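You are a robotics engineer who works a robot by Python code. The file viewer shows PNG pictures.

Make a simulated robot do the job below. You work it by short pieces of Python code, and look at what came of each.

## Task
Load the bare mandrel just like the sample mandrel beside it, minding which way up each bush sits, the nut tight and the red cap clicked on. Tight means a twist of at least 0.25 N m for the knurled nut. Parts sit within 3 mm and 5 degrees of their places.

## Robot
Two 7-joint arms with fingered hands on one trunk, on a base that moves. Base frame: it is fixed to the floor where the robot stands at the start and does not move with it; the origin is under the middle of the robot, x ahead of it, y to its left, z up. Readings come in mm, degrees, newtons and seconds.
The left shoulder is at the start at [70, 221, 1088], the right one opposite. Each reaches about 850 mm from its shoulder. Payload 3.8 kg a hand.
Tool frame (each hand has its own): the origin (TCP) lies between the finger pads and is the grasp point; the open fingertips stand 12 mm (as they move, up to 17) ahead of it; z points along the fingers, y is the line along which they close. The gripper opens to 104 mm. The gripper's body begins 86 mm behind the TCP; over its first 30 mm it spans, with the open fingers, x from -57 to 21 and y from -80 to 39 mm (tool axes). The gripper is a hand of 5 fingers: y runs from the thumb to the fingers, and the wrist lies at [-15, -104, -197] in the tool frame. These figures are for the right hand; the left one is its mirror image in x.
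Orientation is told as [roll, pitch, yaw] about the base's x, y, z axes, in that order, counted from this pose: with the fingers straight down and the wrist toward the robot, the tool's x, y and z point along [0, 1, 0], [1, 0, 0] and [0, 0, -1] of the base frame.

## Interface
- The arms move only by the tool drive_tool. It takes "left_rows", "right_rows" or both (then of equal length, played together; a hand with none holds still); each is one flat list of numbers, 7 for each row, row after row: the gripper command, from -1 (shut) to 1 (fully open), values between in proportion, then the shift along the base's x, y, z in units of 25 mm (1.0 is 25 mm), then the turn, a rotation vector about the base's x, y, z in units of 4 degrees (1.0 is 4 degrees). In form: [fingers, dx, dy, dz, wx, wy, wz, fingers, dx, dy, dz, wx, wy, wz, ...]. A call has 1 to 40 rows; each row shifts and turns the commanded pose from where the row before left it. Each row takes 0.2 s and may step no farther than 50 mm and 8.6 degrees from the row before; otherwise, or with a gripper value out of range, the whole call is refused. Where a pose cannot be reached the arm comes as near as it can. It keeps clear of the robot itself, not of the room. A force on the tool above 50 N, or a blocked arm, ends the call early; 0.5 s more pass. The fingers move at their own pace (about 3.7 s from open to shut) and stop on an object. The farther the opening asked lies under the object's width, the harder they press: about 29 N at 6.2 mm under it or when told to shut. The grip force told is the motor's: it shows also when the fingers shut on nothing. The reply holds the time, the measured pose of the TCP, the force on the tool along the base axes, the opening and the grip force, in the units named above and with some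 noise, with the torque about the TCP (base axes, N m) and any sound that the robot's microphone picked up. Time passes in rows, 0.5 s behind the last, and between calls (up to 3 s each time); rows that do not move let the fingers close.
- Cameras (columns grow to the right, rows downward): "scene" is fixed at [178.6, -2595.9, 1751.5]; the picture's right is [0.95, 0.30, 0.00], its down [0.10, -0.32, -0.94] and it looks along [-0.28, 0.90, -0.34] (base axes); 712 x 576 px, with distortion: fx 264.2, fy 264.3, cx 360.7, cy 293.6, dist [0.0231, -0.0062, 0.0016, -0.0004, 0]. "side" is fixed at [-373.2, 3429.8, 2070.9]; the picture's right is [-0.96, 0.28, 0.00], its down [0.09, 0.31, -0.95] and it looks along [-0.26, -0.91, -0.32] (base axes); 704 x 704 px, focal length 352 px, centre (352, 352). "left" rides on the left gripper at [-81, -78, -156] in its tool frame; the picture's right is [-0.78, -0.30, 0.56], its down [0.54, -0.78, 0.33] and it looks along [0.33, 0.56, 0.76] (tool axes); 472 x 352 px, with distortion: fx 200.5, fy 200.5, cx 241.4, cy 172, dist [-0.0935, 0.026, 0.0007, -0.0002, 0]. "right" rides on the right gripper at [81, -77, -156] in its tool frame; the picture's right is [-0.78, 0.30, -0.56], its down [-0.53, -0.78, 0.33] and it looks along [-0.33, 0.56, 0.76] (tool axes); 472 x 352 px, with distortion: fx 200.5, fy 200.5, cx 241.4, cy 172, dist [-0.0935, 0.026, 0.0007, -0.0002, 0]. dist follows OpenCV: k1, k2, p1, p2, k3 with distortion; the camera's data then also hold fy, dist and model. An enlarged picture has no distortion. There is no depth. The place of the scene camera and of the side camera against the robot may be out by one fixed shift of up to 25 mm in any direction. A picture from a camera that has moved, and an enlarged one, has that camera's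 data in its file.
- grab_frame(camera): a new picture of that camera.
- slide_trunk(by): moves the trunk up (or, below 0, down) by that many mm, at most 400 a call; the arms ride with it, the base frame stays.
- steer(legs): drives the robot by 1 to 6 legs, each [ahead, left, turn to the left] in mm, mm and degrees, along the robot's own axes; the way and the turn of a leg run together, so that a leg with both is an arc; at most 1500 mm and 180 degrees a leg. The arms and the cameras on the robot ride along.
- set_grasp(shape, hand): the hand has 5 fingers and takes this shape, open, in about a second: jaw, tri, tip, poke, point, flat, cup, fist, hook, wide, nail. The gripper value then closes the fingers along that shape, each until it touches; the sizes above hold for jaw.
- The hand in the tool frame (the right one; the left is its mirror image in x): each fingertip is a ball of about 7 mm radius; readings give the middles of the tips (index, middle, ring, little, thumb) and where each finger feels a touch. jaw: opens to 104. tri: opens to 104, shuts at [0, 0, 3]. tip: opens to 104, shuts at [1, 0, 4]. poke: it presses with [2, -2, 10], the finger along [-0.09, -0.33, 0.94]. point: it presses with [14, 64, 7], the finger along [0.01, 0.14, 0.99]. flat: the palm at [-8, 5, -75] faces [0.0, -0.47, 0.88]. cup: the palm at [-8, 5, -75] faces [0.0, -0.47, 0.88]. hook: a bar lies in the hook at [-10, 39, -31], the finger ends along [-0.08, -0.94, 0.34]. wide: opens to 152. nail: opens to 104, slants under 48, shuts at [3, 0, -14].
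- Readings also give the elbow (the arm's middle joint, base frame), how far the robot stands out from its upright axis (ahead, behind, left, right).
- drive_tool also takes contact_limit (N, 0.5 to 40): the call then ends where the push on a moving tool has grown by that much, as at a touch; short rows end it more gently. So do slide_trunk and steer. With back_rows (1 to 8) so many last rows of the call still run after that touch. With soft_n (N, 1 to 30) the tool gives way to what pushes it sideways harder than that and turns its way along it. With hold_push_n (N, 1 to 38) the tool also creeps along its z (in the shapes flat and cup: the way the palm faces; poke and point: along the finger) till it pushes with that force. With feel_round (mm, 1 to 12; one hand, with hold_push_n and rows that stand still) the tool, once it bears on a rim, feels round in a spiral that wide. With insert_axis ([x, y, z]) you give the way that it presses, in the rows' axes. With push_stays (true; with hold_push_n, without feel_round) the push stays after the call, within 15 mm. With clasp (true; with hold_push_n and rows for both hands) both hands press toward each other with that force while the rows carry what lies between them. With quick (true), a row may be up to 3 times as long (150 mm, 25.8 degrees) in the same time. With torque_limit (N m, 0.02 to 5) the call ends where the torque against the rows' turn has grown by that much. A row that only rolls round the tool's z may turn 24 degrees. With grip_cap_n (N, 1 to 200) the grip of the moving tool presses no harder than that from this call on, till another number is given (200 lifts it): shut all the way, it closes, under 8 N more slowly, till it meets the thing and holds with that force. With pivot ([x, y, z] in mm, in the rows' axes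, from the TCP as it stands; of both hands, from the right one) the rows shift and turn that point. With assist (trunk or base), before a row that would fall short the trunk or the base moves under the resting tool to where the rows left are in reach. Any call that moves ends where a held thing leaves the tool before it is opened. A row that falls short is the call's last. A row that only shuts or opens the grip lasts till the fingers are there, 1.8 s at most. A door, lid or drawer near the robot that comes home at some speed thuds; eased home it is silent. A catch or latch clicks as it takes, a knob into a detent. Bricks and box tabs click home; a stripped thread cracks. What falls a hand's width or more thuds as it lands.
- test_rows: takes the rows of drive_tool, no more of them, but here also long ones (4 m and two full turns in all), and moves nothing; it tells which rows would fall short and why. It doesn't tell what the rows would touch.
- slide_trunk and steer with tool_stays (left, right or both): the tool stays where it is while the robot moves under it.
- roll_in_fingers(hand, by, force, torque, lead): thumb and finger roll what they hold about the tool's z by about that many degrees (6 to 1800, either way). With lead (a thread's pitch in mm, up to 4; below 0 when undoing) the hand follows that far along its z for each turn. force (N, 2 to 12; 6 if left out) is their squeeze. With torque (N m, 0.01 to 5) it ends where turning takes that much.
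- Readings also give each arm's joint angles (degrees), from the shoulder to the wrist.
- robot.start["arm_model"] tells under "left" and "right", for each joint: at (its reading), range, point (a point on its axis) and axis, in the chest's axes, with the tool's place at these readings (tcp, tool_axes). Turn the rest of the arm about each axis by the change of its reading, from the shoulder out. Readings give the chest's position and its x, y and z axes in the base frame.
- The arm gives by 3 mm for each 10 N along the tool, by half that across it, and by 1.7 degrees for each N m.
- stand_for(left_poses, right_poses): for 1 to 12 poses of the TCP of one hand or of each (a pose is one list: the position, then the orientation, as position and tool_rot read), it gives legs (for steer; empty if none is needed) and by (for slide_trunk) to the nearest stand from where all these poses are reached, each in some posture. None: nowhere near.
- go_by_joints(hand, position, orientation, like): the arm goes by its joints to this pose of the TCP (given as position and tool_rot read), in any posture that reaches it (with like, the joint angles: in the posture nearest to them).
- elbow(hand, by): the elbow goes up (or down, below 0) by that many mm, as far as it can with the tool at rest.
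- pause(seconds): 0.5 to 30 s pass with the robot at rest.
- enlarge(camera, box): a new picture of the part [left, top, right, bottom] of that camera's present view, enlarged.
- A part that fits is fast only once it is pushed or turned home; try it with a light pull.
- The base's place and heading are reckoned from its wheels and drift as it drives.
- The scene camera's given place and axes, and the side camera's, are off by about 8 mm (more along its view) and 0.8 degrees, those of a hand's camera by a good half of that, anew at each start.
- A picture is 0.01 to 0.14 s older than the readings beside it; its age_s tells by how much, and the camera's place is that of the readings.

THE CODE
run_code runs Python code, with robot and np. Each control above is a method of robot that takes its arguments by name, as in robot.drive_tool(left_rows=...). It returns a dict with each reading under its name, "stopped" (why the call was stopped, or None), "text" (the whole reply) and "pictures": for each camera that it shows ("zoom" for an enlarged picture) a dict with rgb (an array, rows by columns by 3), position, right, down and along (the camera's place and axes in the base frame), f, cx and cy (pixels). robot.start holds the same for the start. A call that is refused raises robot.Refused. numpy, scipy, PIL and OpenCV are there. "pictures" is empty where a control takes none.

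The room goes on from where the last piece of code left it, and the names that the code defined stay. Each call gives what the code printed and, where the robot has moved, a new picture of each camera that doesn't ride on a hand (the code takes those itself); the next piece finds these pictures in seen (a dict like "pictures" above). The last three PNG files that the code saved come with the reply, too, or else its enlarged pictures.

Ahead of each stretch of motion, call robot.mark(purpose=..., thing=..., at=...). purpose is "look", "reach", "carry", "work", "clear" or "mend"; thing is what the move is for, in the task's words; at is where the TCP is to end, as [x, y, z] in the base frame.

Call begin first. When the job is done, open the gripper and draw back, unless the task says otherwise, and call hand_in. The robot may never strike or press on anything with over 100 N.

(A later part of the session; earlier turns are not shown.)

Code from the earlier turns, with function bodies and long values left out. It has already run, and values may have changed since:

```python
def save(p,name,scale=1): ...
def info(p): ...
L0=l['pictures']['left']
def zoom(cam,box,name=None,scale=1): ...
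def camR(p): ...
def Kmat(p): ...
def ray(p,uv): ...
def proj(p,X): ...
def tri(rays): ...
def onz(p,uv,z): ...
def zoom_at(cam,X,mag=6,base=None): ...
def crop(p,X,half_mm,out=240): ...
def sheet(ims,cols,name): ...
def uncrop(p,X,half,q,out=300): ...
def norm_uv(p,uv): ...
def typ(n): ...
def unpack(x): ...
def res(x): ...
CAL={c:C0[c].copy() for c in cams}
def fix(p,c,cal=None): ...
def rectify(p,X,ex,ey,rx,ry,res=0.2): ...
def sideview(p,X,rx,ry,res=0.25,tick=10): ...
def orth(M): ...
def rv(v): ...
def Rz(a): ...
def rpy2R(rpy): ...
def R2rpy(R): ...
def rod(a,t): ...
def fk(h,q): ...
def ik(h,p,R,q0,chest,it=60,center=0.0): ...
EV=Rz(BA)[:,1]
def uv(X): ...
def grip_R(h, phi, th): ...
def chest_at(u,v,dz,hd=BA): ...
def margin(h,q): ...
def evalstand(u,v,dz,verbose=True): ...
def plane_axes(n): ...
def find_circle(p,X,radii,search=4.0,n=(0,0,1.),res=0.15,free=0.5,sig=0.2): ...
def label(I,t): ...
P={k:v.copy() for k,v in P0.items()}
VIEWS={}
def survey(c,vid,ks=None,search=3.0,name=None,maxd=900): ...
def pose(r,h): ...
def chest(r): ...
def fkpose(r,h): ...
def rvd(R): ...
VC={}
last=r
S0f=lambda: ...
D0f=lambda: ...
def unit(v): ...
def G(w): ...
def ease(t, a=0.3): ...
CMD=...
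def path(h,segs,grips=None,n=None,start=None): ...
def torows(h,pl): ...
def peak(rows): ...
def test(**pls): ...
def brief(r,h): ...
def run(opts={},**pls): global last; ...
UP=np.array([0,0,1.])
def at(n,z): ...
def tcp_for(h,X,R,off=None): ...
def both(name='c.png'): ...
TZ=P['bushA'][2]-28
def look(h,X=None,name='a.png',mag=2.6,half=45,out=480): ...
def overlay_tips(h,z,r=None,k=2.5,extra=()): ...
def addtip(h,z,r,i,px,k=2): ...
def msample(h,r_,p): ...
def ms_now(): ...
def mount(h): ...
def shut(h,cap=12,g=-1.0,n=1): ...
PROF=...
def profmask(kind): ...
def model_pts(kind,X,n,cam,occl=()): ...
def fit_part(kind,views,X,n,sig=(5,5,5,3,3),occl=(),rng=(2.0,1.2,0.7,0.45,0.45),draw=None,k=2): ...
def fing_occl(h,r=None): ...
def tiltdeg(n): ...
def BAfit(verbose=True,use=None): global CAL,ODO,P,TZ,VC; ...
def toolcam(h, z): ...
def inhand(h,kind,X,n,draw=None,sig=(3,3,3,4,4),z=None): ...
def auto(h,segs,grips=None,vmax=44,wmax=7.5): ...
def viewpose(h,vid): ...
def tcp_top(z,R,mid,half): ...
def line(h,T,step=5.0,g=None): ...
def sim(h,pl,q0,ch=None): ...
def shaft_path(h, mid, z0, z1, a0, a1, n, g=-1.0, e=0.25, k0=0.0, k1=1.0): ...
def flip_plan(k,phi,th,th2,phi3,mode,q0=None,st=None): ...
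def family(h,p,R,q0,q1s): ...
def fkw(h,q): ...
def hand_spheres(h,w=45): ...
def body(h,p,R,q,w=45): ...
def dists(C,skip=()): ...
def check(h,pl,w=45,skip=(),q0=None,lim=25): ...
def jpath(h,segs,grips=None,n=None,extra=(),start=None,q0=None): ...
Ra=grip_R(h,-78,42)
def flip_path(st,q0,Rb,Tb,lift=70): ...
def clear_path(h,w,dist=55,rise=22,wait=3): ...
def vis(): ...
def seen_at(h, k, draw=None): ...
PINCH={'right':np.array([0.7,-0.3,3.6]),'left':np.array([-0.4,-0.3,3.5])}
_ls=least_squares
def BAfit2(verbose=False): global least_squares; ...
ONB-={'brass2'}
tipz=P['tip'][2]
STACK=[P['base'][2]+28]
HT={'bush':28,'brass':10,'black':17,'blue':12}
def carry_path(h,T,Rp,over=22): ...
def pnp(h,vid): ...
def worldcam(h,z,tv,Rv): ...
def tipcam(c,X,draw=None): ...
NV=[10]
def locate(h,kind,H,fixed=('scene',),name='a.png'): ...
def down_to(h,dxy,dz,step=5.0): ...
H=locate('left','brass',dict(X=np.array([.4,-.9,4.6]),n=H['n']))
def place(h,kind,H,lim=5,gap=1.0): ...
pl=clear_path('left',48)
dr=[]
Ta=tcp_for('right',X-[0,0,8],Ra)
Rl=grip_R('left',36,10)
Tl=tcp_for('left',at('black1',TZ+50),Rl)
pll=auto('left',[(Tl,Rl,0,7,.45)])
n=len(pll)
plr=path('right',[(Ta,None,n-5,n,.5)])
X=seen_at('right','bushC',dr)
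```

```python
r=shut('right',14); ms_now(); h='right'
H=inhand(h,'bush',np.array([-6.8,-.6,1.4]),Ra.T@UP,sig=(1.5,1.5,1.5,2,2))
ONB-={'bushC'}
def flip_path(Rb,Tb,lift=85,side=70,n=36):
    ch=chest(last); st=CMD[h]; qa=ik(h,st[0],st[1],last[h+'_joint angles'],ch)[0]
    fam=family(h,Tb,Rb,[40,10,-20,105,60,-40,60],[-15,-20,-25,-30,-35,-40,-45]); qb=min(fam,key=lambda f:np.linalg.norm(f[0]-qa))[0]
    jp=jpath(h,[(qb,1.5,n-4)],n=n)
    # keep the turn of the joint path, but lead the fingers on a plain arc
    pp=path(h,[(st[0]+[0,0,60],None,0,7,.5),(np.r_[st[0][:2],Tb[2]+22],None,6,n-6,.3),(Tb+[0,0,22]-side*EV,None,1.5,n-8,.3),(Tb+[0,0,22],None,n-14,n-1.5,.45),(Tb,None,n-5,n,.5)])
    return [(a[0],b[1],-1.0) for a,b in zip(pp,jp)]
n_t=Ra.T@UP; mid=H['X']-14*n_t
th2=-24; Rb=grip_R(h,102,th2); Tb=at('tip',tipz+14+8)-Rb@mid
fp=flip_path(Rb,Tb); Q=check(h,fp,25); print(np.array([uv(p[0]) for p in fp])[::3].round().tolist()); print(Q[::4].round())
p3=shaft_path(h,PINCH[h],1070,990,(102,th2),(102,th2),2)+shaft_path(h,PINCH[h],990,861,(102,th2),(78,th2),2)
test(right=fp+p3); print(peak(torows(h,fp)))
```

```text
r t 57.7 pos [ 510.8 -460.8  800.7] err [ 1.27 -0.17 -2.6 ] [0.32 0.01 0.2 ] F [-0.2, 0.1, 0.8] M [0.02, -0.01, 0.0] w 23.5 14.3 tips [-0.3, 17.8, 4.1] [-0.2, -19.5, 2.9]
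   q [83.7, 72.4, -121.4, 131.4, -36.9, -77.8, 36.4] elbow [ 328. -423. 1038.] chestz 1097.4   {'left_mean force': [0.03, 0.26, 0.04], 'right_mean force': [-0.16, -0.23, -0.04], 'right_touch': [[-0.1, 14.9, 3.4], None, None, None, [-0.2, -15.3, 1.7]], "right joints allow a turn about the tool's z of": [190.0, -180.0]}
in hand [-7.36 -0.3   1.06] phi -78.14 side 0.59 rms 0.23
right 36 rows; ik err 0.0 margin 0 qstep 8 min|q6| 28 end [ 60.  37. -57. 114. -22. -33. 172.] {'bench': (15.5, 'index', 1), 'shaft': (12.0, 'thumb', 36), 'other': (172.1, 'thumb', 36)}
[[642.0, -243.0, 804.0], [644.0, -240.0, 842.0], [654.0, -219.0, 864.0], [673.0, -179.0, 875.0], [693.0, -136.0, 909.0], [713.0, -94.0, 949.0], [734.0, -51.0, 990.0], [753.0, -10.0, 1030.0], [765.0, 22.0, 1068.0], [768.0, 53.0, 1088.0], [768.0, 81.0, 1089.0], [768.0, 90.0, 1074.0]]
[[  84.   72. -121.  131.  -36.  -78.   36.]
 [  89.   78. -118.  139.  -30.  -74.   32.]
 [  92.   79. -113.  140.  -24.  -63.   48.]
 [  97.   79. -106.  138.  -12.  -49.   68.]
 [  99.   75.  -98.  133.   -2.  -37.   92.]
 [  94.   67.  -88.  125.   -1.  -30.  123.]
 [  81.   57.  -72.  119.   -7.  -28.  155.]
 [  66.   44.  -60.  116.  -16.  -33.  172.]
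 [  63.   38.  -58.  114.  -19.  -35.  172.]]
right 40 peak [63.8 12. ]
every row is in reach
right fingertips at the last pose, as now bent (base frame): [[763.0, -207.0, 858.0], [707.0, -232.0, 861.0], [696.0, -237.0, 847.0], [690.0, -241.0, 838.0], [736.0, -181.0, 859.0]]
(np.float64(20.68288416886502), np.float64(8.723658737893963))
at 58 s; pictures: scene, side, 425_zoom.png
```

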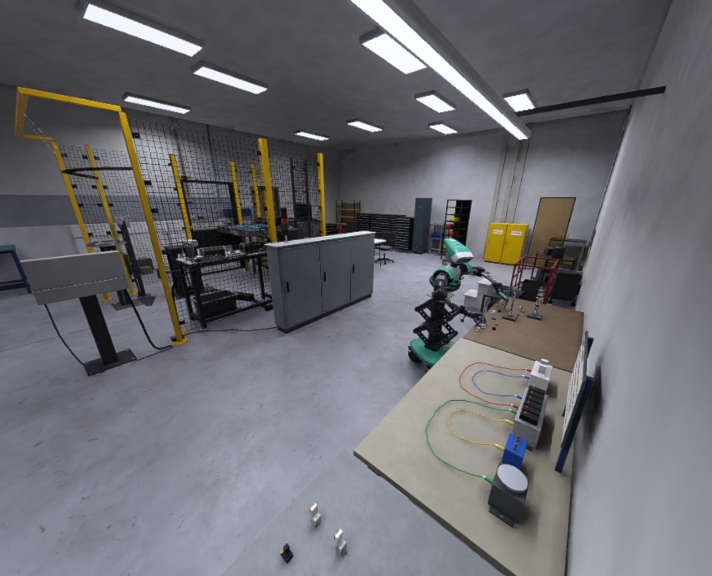

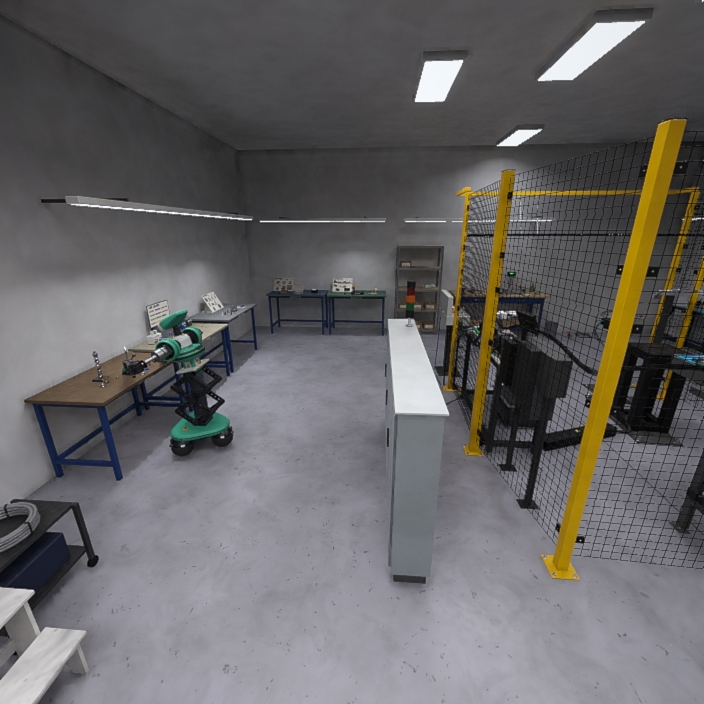

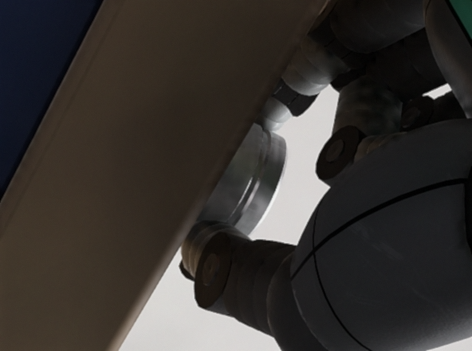

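```python
def flip_path(Rb,Tb,side=60,n=39):
    h='right'; ch=chest(last); st=CMD[h]; qa=ik(h,st[0],st[1],last[h+'_joint angles'],ch)[0]
    fam=family(h,Tb,Rb,[40,10,-20,105,60,-40,60],[-15,-20,-25,-30,-35,-40,-45]); qb=min(fam,key=lambda f:np.linalg.norm(f[0]-qa))[0]
    jp=jpath(h,[(qb,1.5,n-3)],n=n)
    pp=path(h,[(st[0]+[0,0,60],None,0,7,.5),(np.r_[st[0][:2],Tb[2]],None,4,n-5,.3),(Tb-side*EV,None,1.5,n-7,.3),(Tb,None,n-14,n,.45)])
    return [(a[0],b[1],-1.0) for a,b in zip(pp,jp)]
Tb=at('tip',tipz+14+26)-Rb@mid; fp=flip_path(Rb,Tb); Q=check(h,fp,25); print(peak(torows(h,fp)))
robot.mark(purpose='carry',thing='second bush, turned flange up, onto the mandrel',at=(at('tip',STACK[-1]+14)-Rb@mid).tolist())
r=run(right=fp); ms_now()
H=locate(h,'bush',dict(X=H['X'],n=n_t),fixed=('side',),name='b.png')
zs=look(h,mag=2.4,half=50); both()
```

```text
right 39 rows; ik err 0.0 margin 0 qstep 7 min|q6| 30 end [ 64.  37. -58. 114. -18. -35. 172.] {'bench': (15.5, 'index', 1), 'shaft': (16.0, 'curl', 39), 'other': (176.4, 'thumb', 39)}
(np.float64(17.60143642321153), np.float64(7.74209088536908))
r t 65.9 pos [ 747.9 -197.1 1085.6] err [ 0.41 -0.96  0.16] [ 0.49 -0.08 -0.4 ] F [0.0, 0.2, -1.0] M [-0.01, 0.02, -0.01] w 22.9 13.6 tips [-0.3, 17.8, 4.1] [-0.7, -19.5, 3.2]
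   q [49.6, 27.5, -42.5, 114.6, -9.2, -32.4, 148.3] elbow [ 408. -271.  891.] chestz 1097.8   {'right_touch': [[0.6, 13.9, 2.5], None, None, None, [-1.2, -14.9, 2.2]], "right joints allow a turn about the tool's z of": [170.0, -340.0]}
tool by vision - cmd [ 0.81 -0.59 -0.22] [ 0.5   0.16 -0.35] 3
   side tip shift [1.13 0.14 0.6 ]
centre - tip [-1.13 -1.19 39.44] tilt [-0.94  0.58] rms 0.40 in tool [-7.31 -0.91 -0.85]
at 66 s; pictures: scene, side, b.png, a.png, c.png
```

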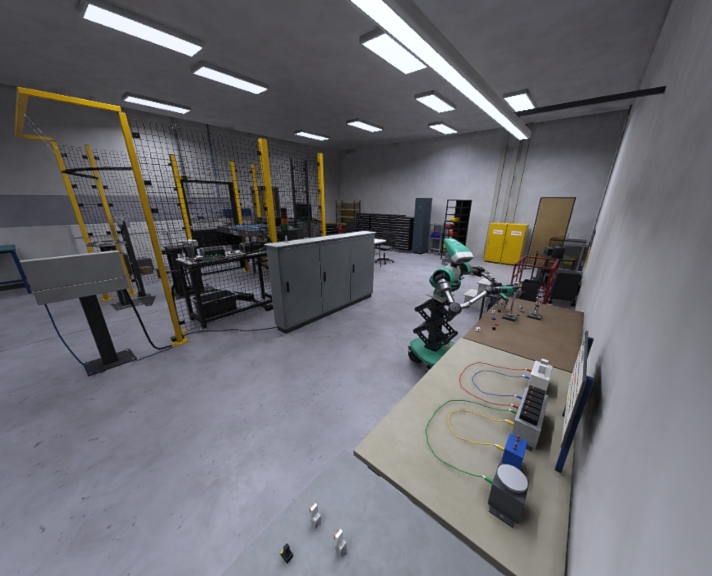

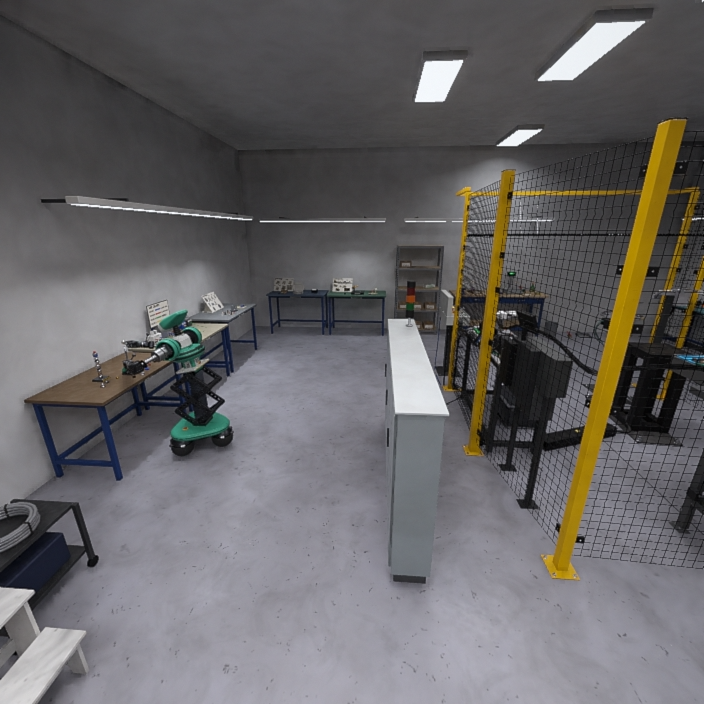

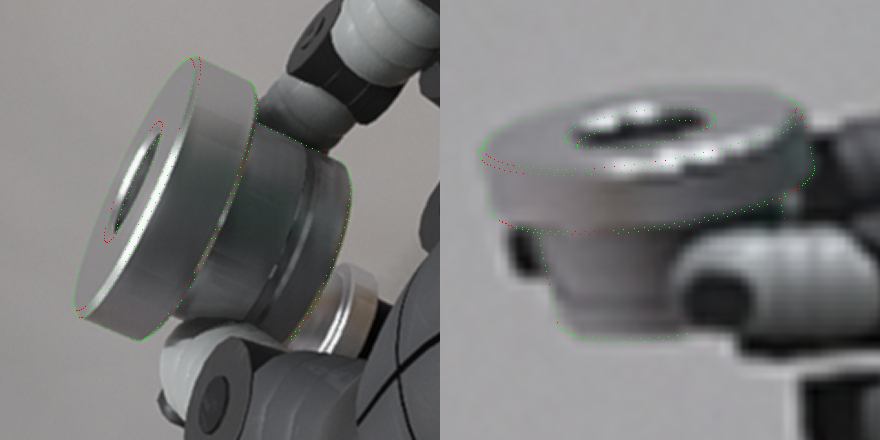

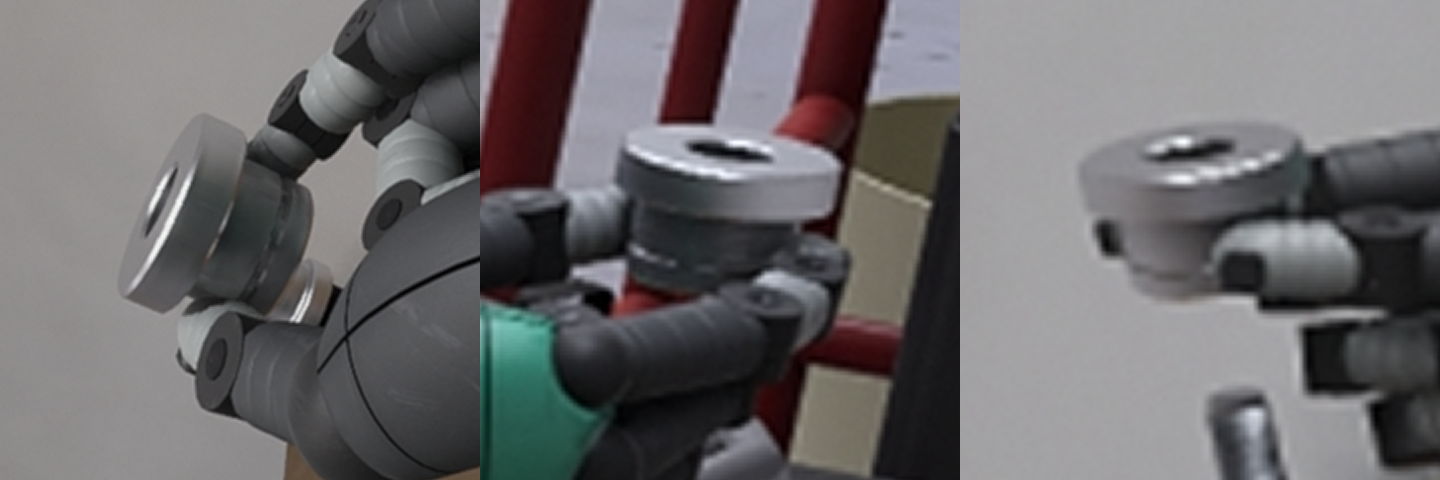

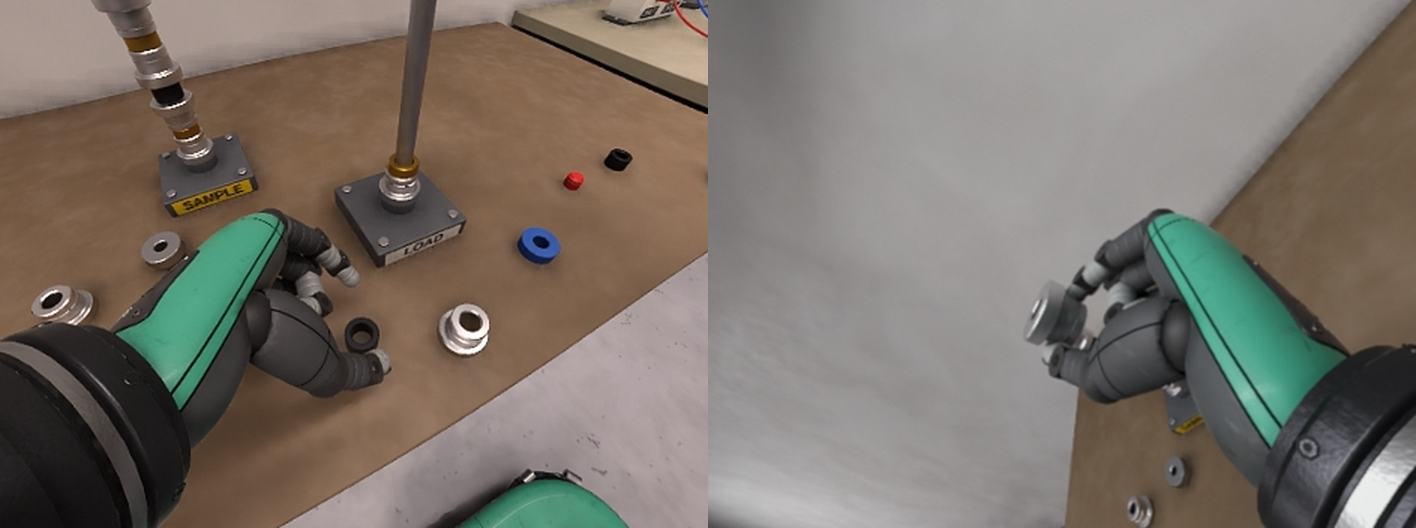

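```python
H['off']=np.array([0.2,-0.8,39.5]); zb=tipz+39.5-14
r=run({'contact_limit':6},right=down_to(h,-H['off'],(tipz-66)-zb))
zs=look(h,mag=2.4,half=50)
H2=inhand(h,'bush',np.array([-7.3,-.4,.7]),n_t,sig=(1,1,1,3,3))
```

```text
r t 70.4 pos [ 748.6 -195.7  991.3] err [ 1.31 -0.36 -2.64] [ 0.49 -0.08 -0.4 ] F [1.9, 0.4, -1.8] M [-0.01, 0.0, -0.02] w 22.8 14.0 tips [-0.8, 18.7, 3.7] [-0.7, -19.5, 3.2]
   q [33.4, 20.3, -36.5, 108.7, -19.9, -18.8, 144.5] elbow [ 353. -236.  835.] chestz 1097.6   {'right_touch': [[-0.1, 14.8, 2.8], None, None, None, [0.2, -15.1, 2.4]], "right joints allow a turn about the tool's z of": [180.0, -360.0]}
in hand [-7.48 -0.27  0.09] phi -77.54 side 0.97 rms 0.15
at 70 s; pictures: scene, side, a.png
```

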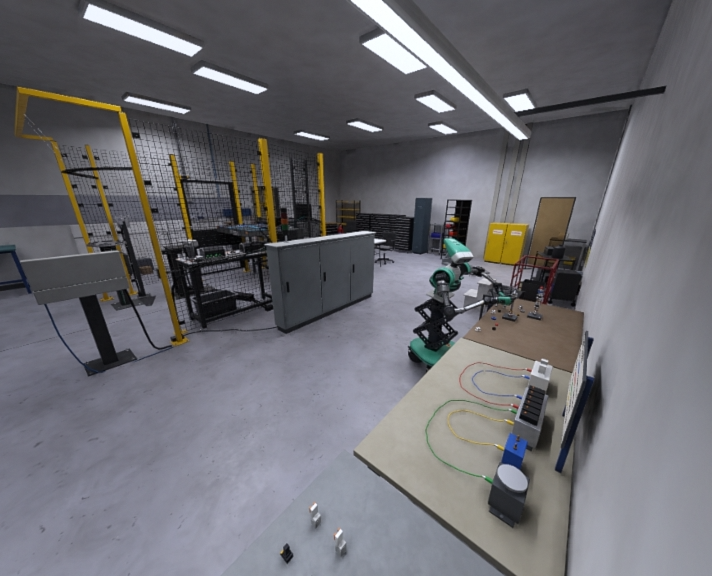

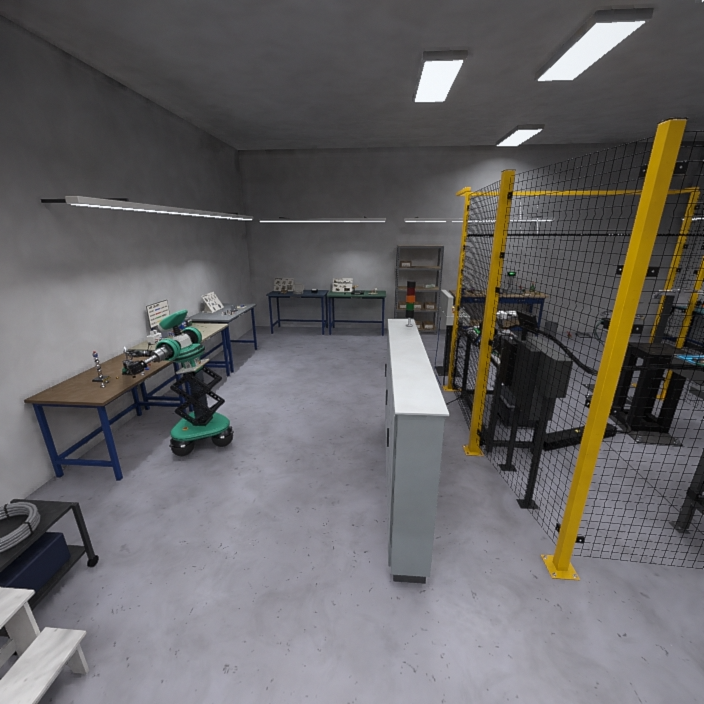

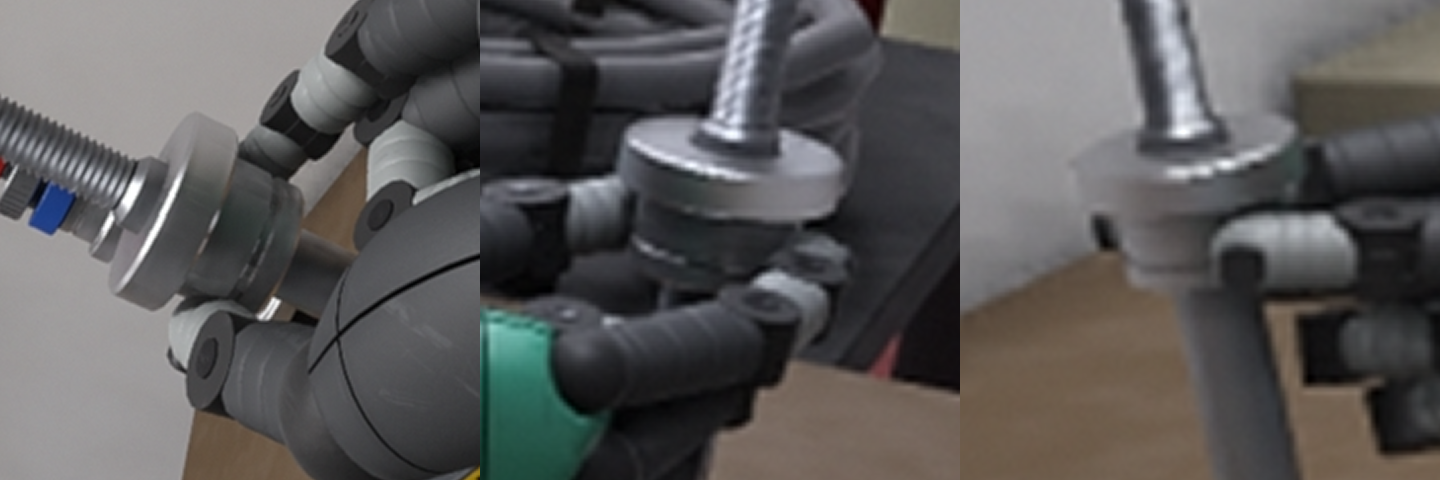

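```python
b=fix(robot.grab_frame(camera='right')['pictures']['right'],'right'); zt=fix(zoom_at('right',at('tip',1035),5,b),'right'); sideview(zt,P['tip'],(-15,15),(1010,1060),0.06,5).save('b.png')
pin=np.array([0,0,2.6])
def slide(h,pin,z1,a0,a1,n,dxy=(0,0),k0=0.0,k1=0.85,e=.15):
    p,R,g=CMD[h]; c=p+R@pin; out=[]
    for i in range(1,n+1):
        k=ease(i/n,e); kk=ease((i/n-k0)/(k1-k0),.25); R=grip_R(h,*(np.array(a0)+(np.array(a1)-np.array(a0))*kk))
        out.append((np.r_[c[:2]+np.array(dxy)*min(1,i/3),c[2]+(z1-c[2])*k]-R@pin,R,g))
    return out
pl=slide(h,pin,STACK[-1]+7.7+2,(102,th2),(76,th2),31,(0.3,0)); Q=check(h,pl,25,lim=40)
r=run({'contact_limit':7,'grip_cap_n':6},right=pl)
bl=fix(robot.grab_frame(camera='left')['pictures']['left'],'left'); save(zoom_at('left',at('tip',860),2.5,bl),'a.png',2)
```

```text
right 31 rows; ik err 0.0 margin 28 qstep 1 min|q6| 19 end [ 43.  32. -53. 105.  -9. -30. 135.] {'bench': (38.3, 'curl', 31), 'plate_tip': (15.4, 'curl', 31), 'shaft': (4.7, 'index', 1), 'stack': (2.1, 'thumb', 31), 'other': (85.3, 'thumb', 31)}
r t 76.8 pos [ 748.7 -196.5  862. ] err [ 1.09 -1.17 -1.04] [ 0.21 -0.07 -0.5 ] F [2.8, 1.0, 1.1] M [0.0, -0.02, -0.01] w 24.2 5.6 tips [-0.8, 18.7, 3.7] [-0.1, -20.5, 2.9]
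   q [42.1, 31.7, -52.7, 105.1, -9.7, -30.5, 134.8] elbow [ 377. -290.  874.] chestz 1097.5   {'right_touch': [[0.3, 14.8, 1.4], None, None, None, [-1.0, -15.1, 1.8]], "right joints allow a turn about the tool's z of": [150.0, -330.0]}
at 77 s; pictures: scene, side, b.png, a.png
```

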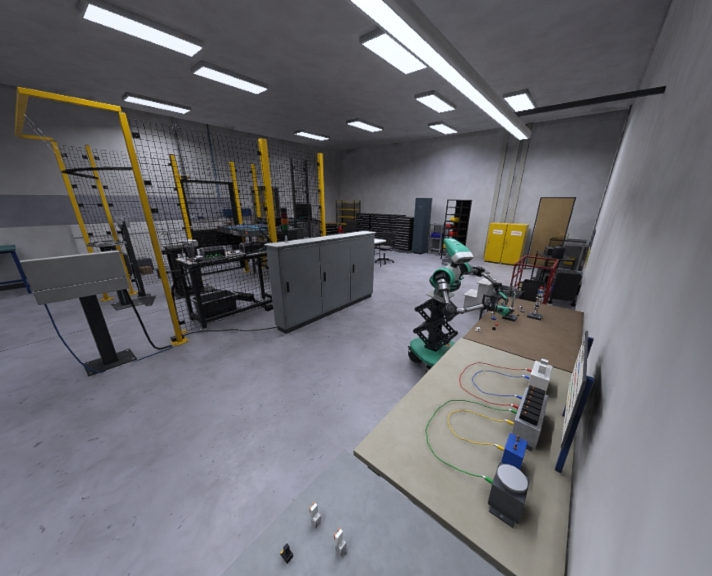

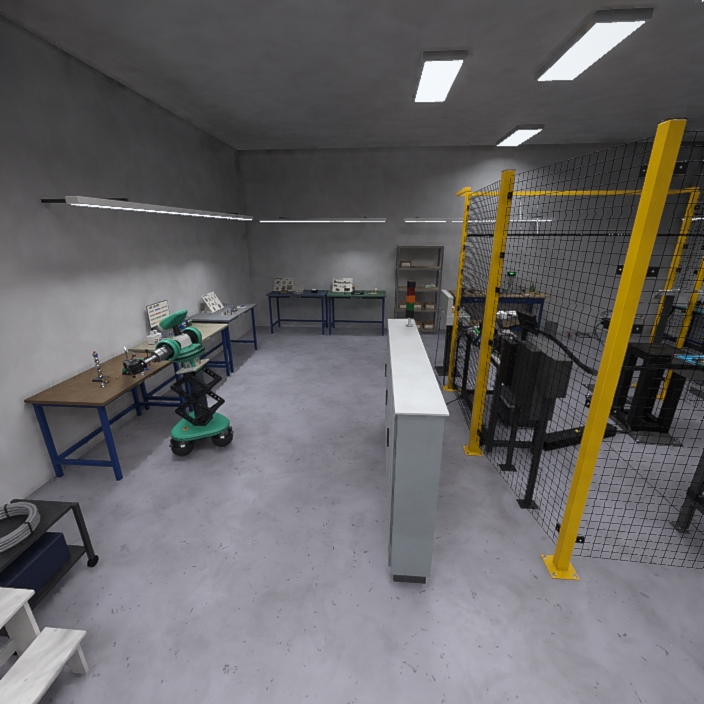

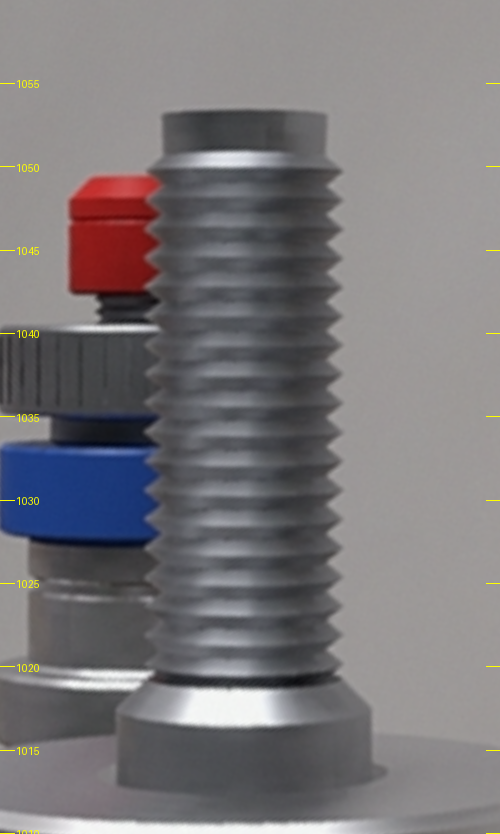

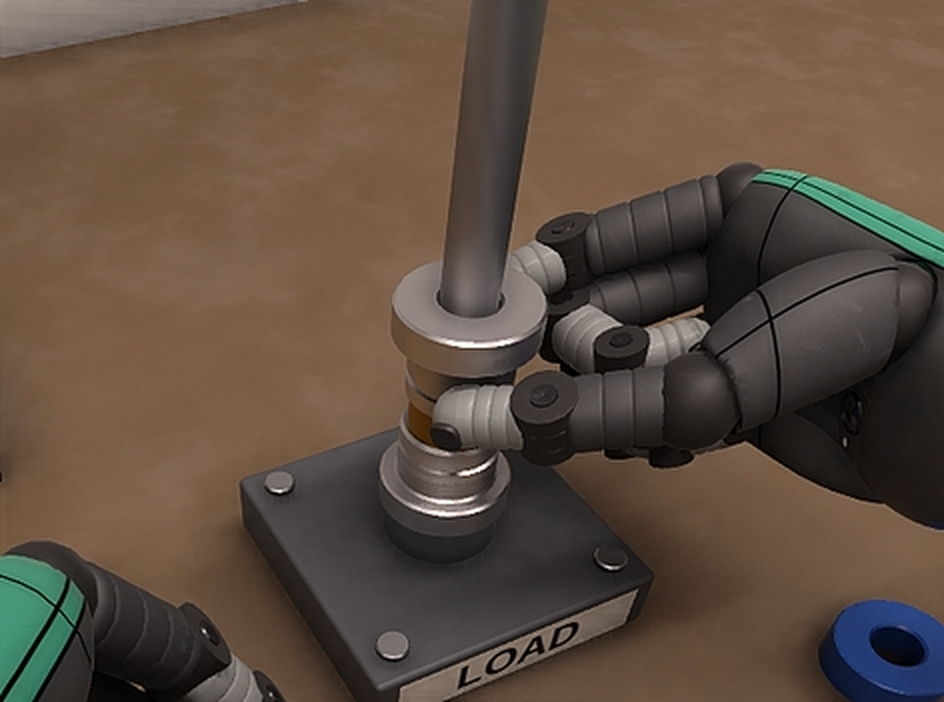

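```python
STACK.append(STACK[-1]+28)
PROF['tip']=[(0,0),(4.95,0),(4.95,-2.6),(5.6,-3.3),(5.6,-34),(7.6,-36),(7.6,-120),(0,-120)]
h='right'; plc=clear_path(h,56,dist=55,rise=8,wait=4); Qc=check(h,plc,56)
Ra=grip_R(h,-78,42); Tpre=tcp_for(h,at('bushD',TZ+21+30),Ra)
def unflip_path(st,q0,Ra,T,n=32):
    qa=family(h,T,Ra,[11,76,-49,126,-48,-77,30],[-60])[0][0]
    jp=jpath(h,[(qa,1,n-1)],n=n,start=st,q0=q0)
    pp=path(h,[(np.r_[st[0][:2],900],None,0,8,.5),(np.r_[T[:2],900],None,0,n-3,.3),(T,None,n-14,n,.45)],start=st)
    return [(a[0],b[1],st[2]) for a,b in zip(pp,jp)]
plr=unflip_path(plc[-1],Qc[-1],Ra,Tpre); Q=check(h,plr,56,q0=Qc[-1],lim=40); print(Q[::4].round())
test(right=plc[5::2]+plr)
```

```text
right 9 rows; ik err 0.0 margin 31 qstep 4 min|q6| 28 end [ 39.  43. -50. 113.  -6. -28. 136.] {'plate_tip': (15.4, 'curl', 4), 'shaft': (17.0, 'curl', 1), 'stack': (4.5, 'curl', 1), 'other': (73.7, 'thumb', 4)}
right 32 rows; ik err 0.1 margin 1 qstep 5 min|q6| 28 end [ 39.  94. -74. 134. -42. -60.  41.] {'stack': (36.4, 'index', 1), 'bushD': (20.6, 'index', 32), 'other': (117.6, 'thumb', 1)}
[[ 39.  43. -50. 113.  -6. -28. 136.]
 [ 42.  49. -51. 119.  -2. -32. 133.]
 [ 49.  64. -55. 128.   1. -40. 118.]
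 [ 53.  77. -59. 136.   2. -46.  99.]
 [ 54.  89. -61. 141.  -1. -48.  79.]
 [ 51.  99. -64. 143. -12. -49.  65.]
 [ 44. 101. -70. 140. -32. -54.  52.]
 [ 40.  95. -73. 135. -41. -60.  42.]]
right 34 peak [36.1  7.2]
every row is in reach
right fingertips at the last pose, as now bent (base frame): [[484.0, -534.0, 829.0], [443.0, -486.0, 851.0], [440.0, -484.0, 868.0], [439.0, -482.0, 880.0], [447.0, -547.0, 829.0]]
at 77 s; pictures: scene, side
```

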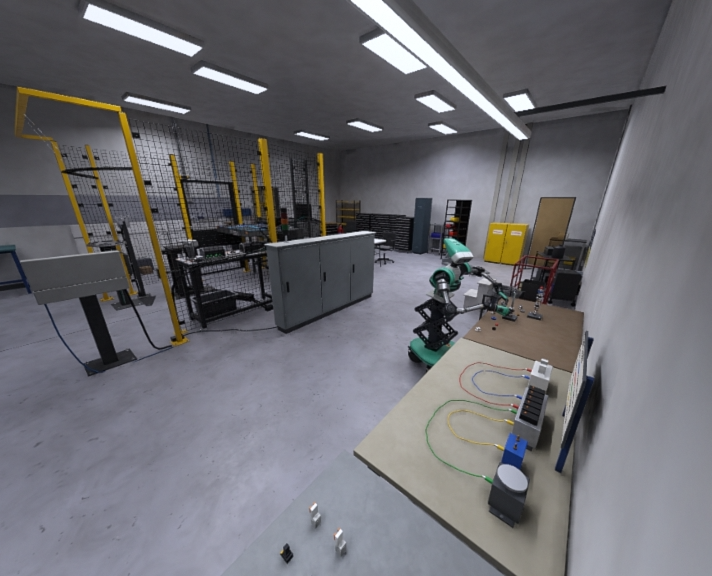

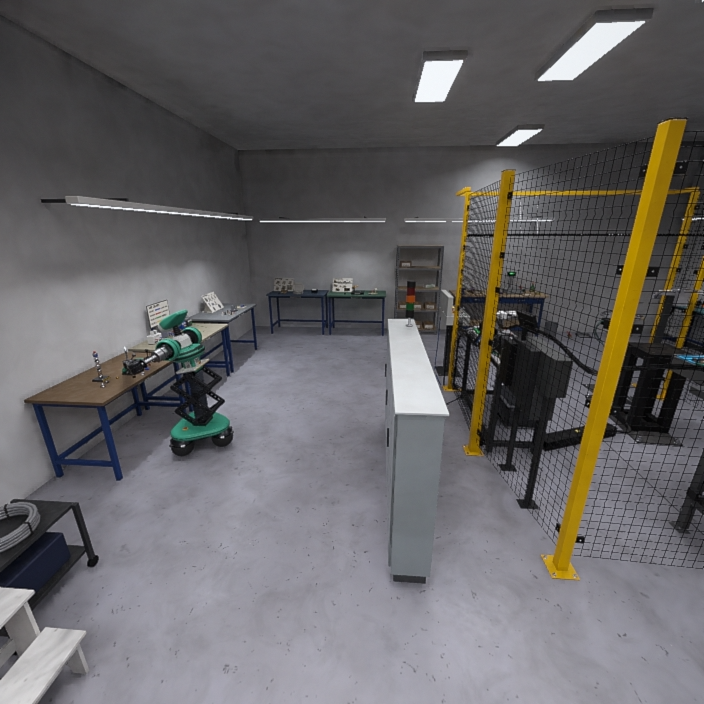

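```python
robot.mark(purpose='clear',thing='second bush',at=plc[-1][0].tolist())
r=run(right=plc)
def seen_xy(h,k):
    # where the camera's ray through the part's top meets the known height, in commanded coordinates
    X=seen_at(h,k); t,R,_=CMD[h]; c=t+R@toolcam(h,L0)['position']; Y=c+(X-c)*(P[k][2]+0.5-c[2])/(X[2]-c[2]); print('   on plane',Y-P[k]); return Y
X=seen_xy('left','black1'); assert np.linalg.norm((X-P['black1'])[:2])<2.5
Tl=tcp_for('left',np.r_[X[:2],TZ+12.2],Rl); n=len(plr); pll=path('left',[(Tl,None,n-6,n,.5)]); check('left',pll,48)
robot.mark(purpose='reach',thing='first black spacer (left hand); the right hand goes on to the fourth bush',at=Tl.tolist())
r=run(right=plr,left=pll); ms_now()
X=seen_xy('left','black1'); print('pinch - axis',CMD['left'][0]+Rl@PINCH['left']-X)
zs=look('left',mag=2.6,half=45); both()
```

```text
r t 80.0 pos [ 707.9 -231.9  868.2] err [-0.55  2.05 -2.84] [ 0.21  0.07 -0.5 ] F [0.5, -0.5, -0.5] M [-0.01, -0.04, 0.02] w 55.9 0.1 tips [-0.1, 35.5, 4.0] [-0.5, -35.9, 2.7]
   q [37.8, 42.5, -49.8, 113.5, -7.8, -28.7, 137.3] elbow [ 342. -335.  891.] chestz 1097.0   {"right joints allow a turn about the tool's z of": [130.0, -340.0]}
in hand [19.55  0.2  30.59] phi 36.00 side 0.07 rms 0.16
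   black1 offset [ 0.54 -0.08 -0.75]
   on plane [0.22 0.29 0.5 ]
left 32 rows; ik err 0.0 margin 25 qstep 1 min|q6| 29 end [ 66.  70. -74. 117.  71. -29.  50.] {'bench': (4.9, 'thumb', 32), 'black1': (9.7, 'thumb', 32), 'other': (119.8, 'index', 26)}
r t 86.7 pos [ 465.1 -536.9  829.7] err [ 1.    0.66 -2.79] [ 0.2  -0.25  0.1 ] F [-0.7, 0.0, -0.1] M [0.01, 0.02, 0.01] w 55.9 0.0 tips [-0.1, 35.5, 4.0] [-0.5, -35.9, 2.7]
   q [38.7, 93.9, -73.0, 133.7, -42.7, -60.4, 41.8] elbow [ 238. -445. 1080.] chestz 1096.6   {"left joints allow a turn about the tool's z of": [0.0, -150.0], "right joints allow a turn about the tool's z of": [210.0, -130.0]}
l t 86.7 pos [687.3 -65.9 792.8] err [-0.61 -0.24 -2.06] [ 0.12 -0.19 -0.1 ] F [-1.2, -0.8, 0.2] M [0.01, 0.03, 0.03] w 47.7 0.0 tips [0.0, 31.0, 3.2] [0.4, -31.9, 2.7]
   q [67.8, 70.4, -76.9, 116.8, 70.7, -28.2, 50.6] elbow [ 349.  553. 1020.] chestz 1096.6   {"left joints allow a turn about the tool's z of": [0.0, -150.0], "right joints allow a turn about the tool's z of": [210.0, -130.0]}
in hand [-3.67  0.38 -0.8 ] phi 36.02 side 0.11 rms 0.14
   black1 offset [ 0.74 -0.16  0.49]
   on plane [ 0.74 -0.16  0.5 ]
pinch - axis [-0.51  0.45 -5.41]
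at 87 s; pictures: scene, side, a.png, c.png
```

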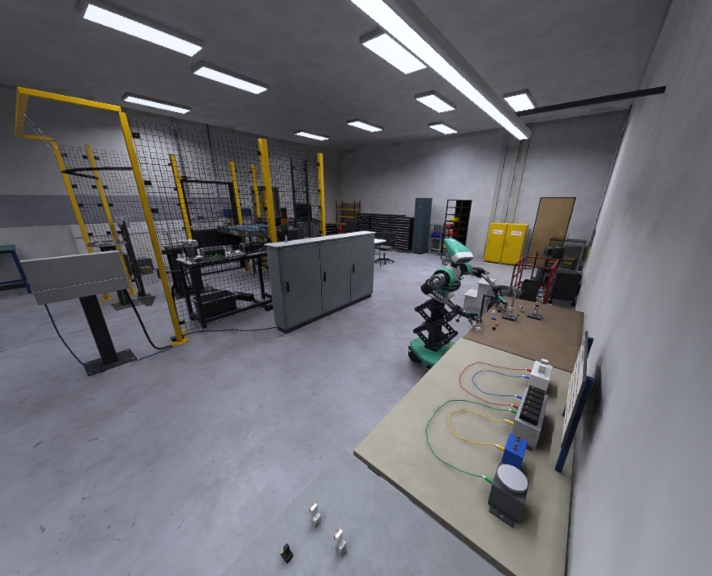

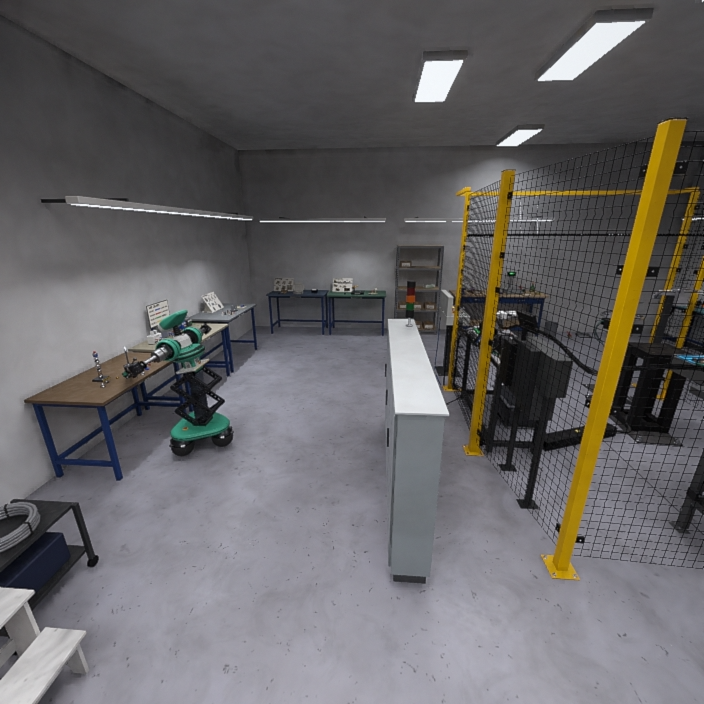

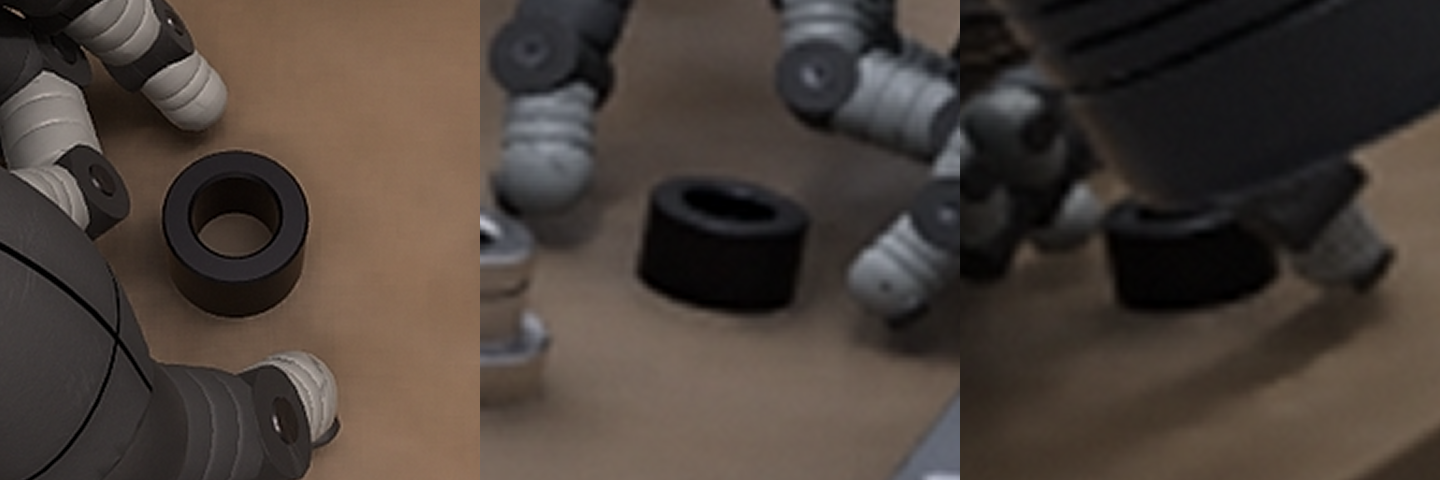

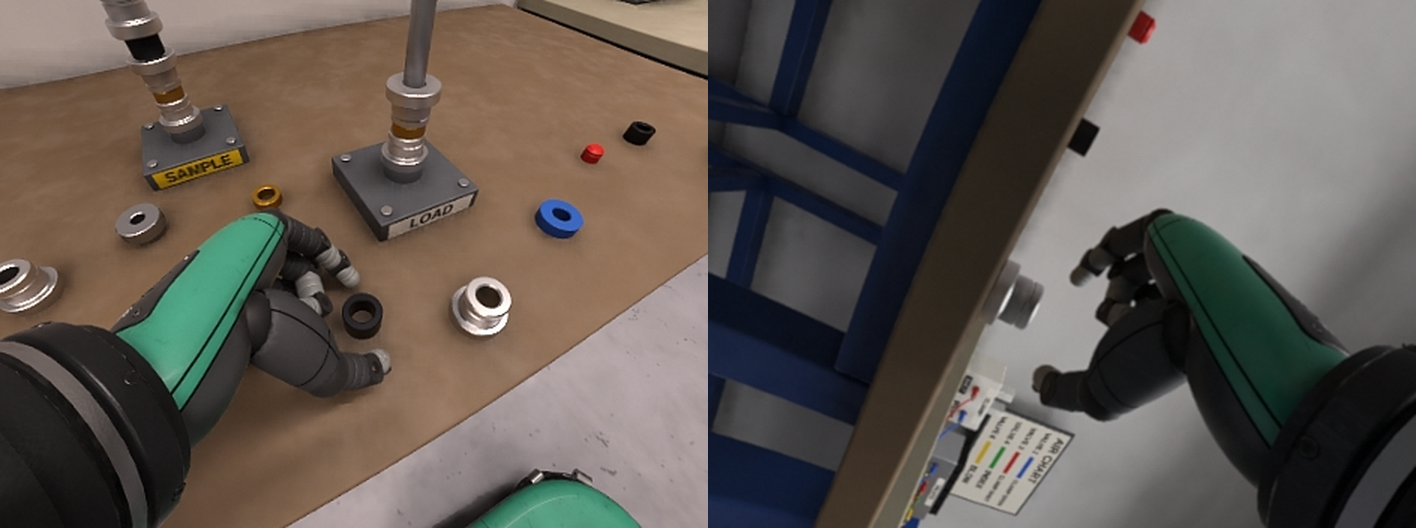

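```python
CMD['right'][0]=CMD['right'][0]+[0.4,0,-1.6]
def carry_path(h,T,Rp,mid,kind,over=12):
    p0=CMD[h][0]; assert T[2]>tipz
    for a in np.arange(1,10,0.5):
        pl=auto(h,[(np.r_[p0[:2],T[2]+over],None,0,11),(T+[0,0,over],Rp,a,14+max(0,a-5)*.5),(T,None,11.5+max(0,a-5)*.5,15.5+max(0,a-5)*.5,.5)])
        C=np.array([p+R@mid for p,R,g in pl]); C=np.array([np.interp(np.linspace(0,len(C)-1,200),np.arange(len(C)),C[:,i]) for i in range(3)]).T
        low=C[:,2]-HT[kind]/2<tipz+5; d=np.linalg.norm(C[low,:2]-P['tip'][:2],axis=1).min()
        if d>55: break
    print('side start',a,'nearest to shaft while low %.0f'%d); return pl
def grab_and_carry(h,k,thing,cap,phi,thp,X,fixed):
    kind=typ(k); r=shut(h,cap); ms_now(); tch=r.get(h+'_touch')
    assert tch and tch[0] and tch[4] and r[h+'_grip_force']>3 and r[h+'_gripper_width']>15
    t,R,_=CMD[h]; n_t=R.T@UP; H=inhand(h,kind,R.T@(X-t),n_t,sig=(.7,.7,.7,2,2)); assert np.degrees(np.arccos(H['n']@n_t))<4
    ONB.discard(k); Rp=grip_R(h,phi,thp); mid=H['X']-HT[kind]/2*n_t
    pl=carry_path(h,at('tip',tipz+HT[kind]/2+8)-Rp@mid,Rp,mid,kind); check(h,pl,24)
    robot.mark(purpose='carry',thing=thing,at=(at('tip',STACK[-1]+HT[kind]/2)-Rp@mid).tolist())
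    r=run(**{h:pl}); ms_now()
    return locate(h,kind,dict(X=H['X'],n=n_t),fixed=fixed)
H=grab_and_carry('left','black1','first black spacer onto the mandrel',10,36,10,X,('scene',))
```

```text
l t 88.6 pos [687.4 -65.9 792.8] err [-0.51 -0.24 -2.06] [ 0.12 -0.19 -0.1 ] F [0.3, 0.4, -0.2] M [0.01, -0.02, 0.03] w 21.8 10.3 tips [-0.2, 16.6, 4.3] [0.2, -19.1, 3.6]
   q [67.8, 70.4, -76.8, 116.9, 70.6, -28.3, 50.6] elbow [ 349.  553. 1020.] chestz 1096.6   {'left_mean force': [0.04, -0.07, 0.15], 'left_touch': [[0.0, 12.6, 3.8], None, None, None, [-1.8, -14.2, 3.1]], 'right_mean force': [-0.09, 0.03, 0.06], "left joints allow a turn about the tool's z of": [0.0, -150.0]}
in hand [-3.02 -0.58 -0.88] phi 35.81 side 1.02 rms 0.14
side start 2.5 nearest to shaft while low 55
left 17 rows; ik err 0.0 margin 23 qstep 6 min|q6| 28 end [100.  41. -65.  92.  86. -64.  54.] {'bench': (6.8, 'thumb', 1), 'shaft': (15.4, 'thumb', 17), 'other': (409.0, 'thumb', 16)}
l t 92.1 pos [ 751.5 -191.4 1074.4] err [ 0.89  1.38 -0.58] [ 0.12 -0.19 -0.1 ] F [-0.6, 0.7, -0.7] M [0.0, 0.01, -0.01] w 21.6 9.9 tips [-0.2, 16.6, 4.3] [0.2, -19.1, 3.6]
   q [99.3, 40.6, -63.8, 92.1, 85.4, -64.8, 53.9] elbow [ 481.  456. 1089.] chestz 1095.9   {'left_touch': [[0.4, 12.1, 4.0], None, None, None, [-1.2, -14.3, 3.3]], "left joints allow a turn about the tool's z of": [110.0, -100.0]}
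tool by vision - cmd [ 0.11 -0.09 -0.34] [ 0.13 -0.25 -0.02] 7
   scene tip shift [ 0.94 -0.05  0.84]
centre - tip [-0.55  0.42 17.77] tilt [ 0.95 -0.13] rms 0.39 in tool [-3.88 -1.25 -2.26]
at 92 s; pictures: scene, side, a.png
```

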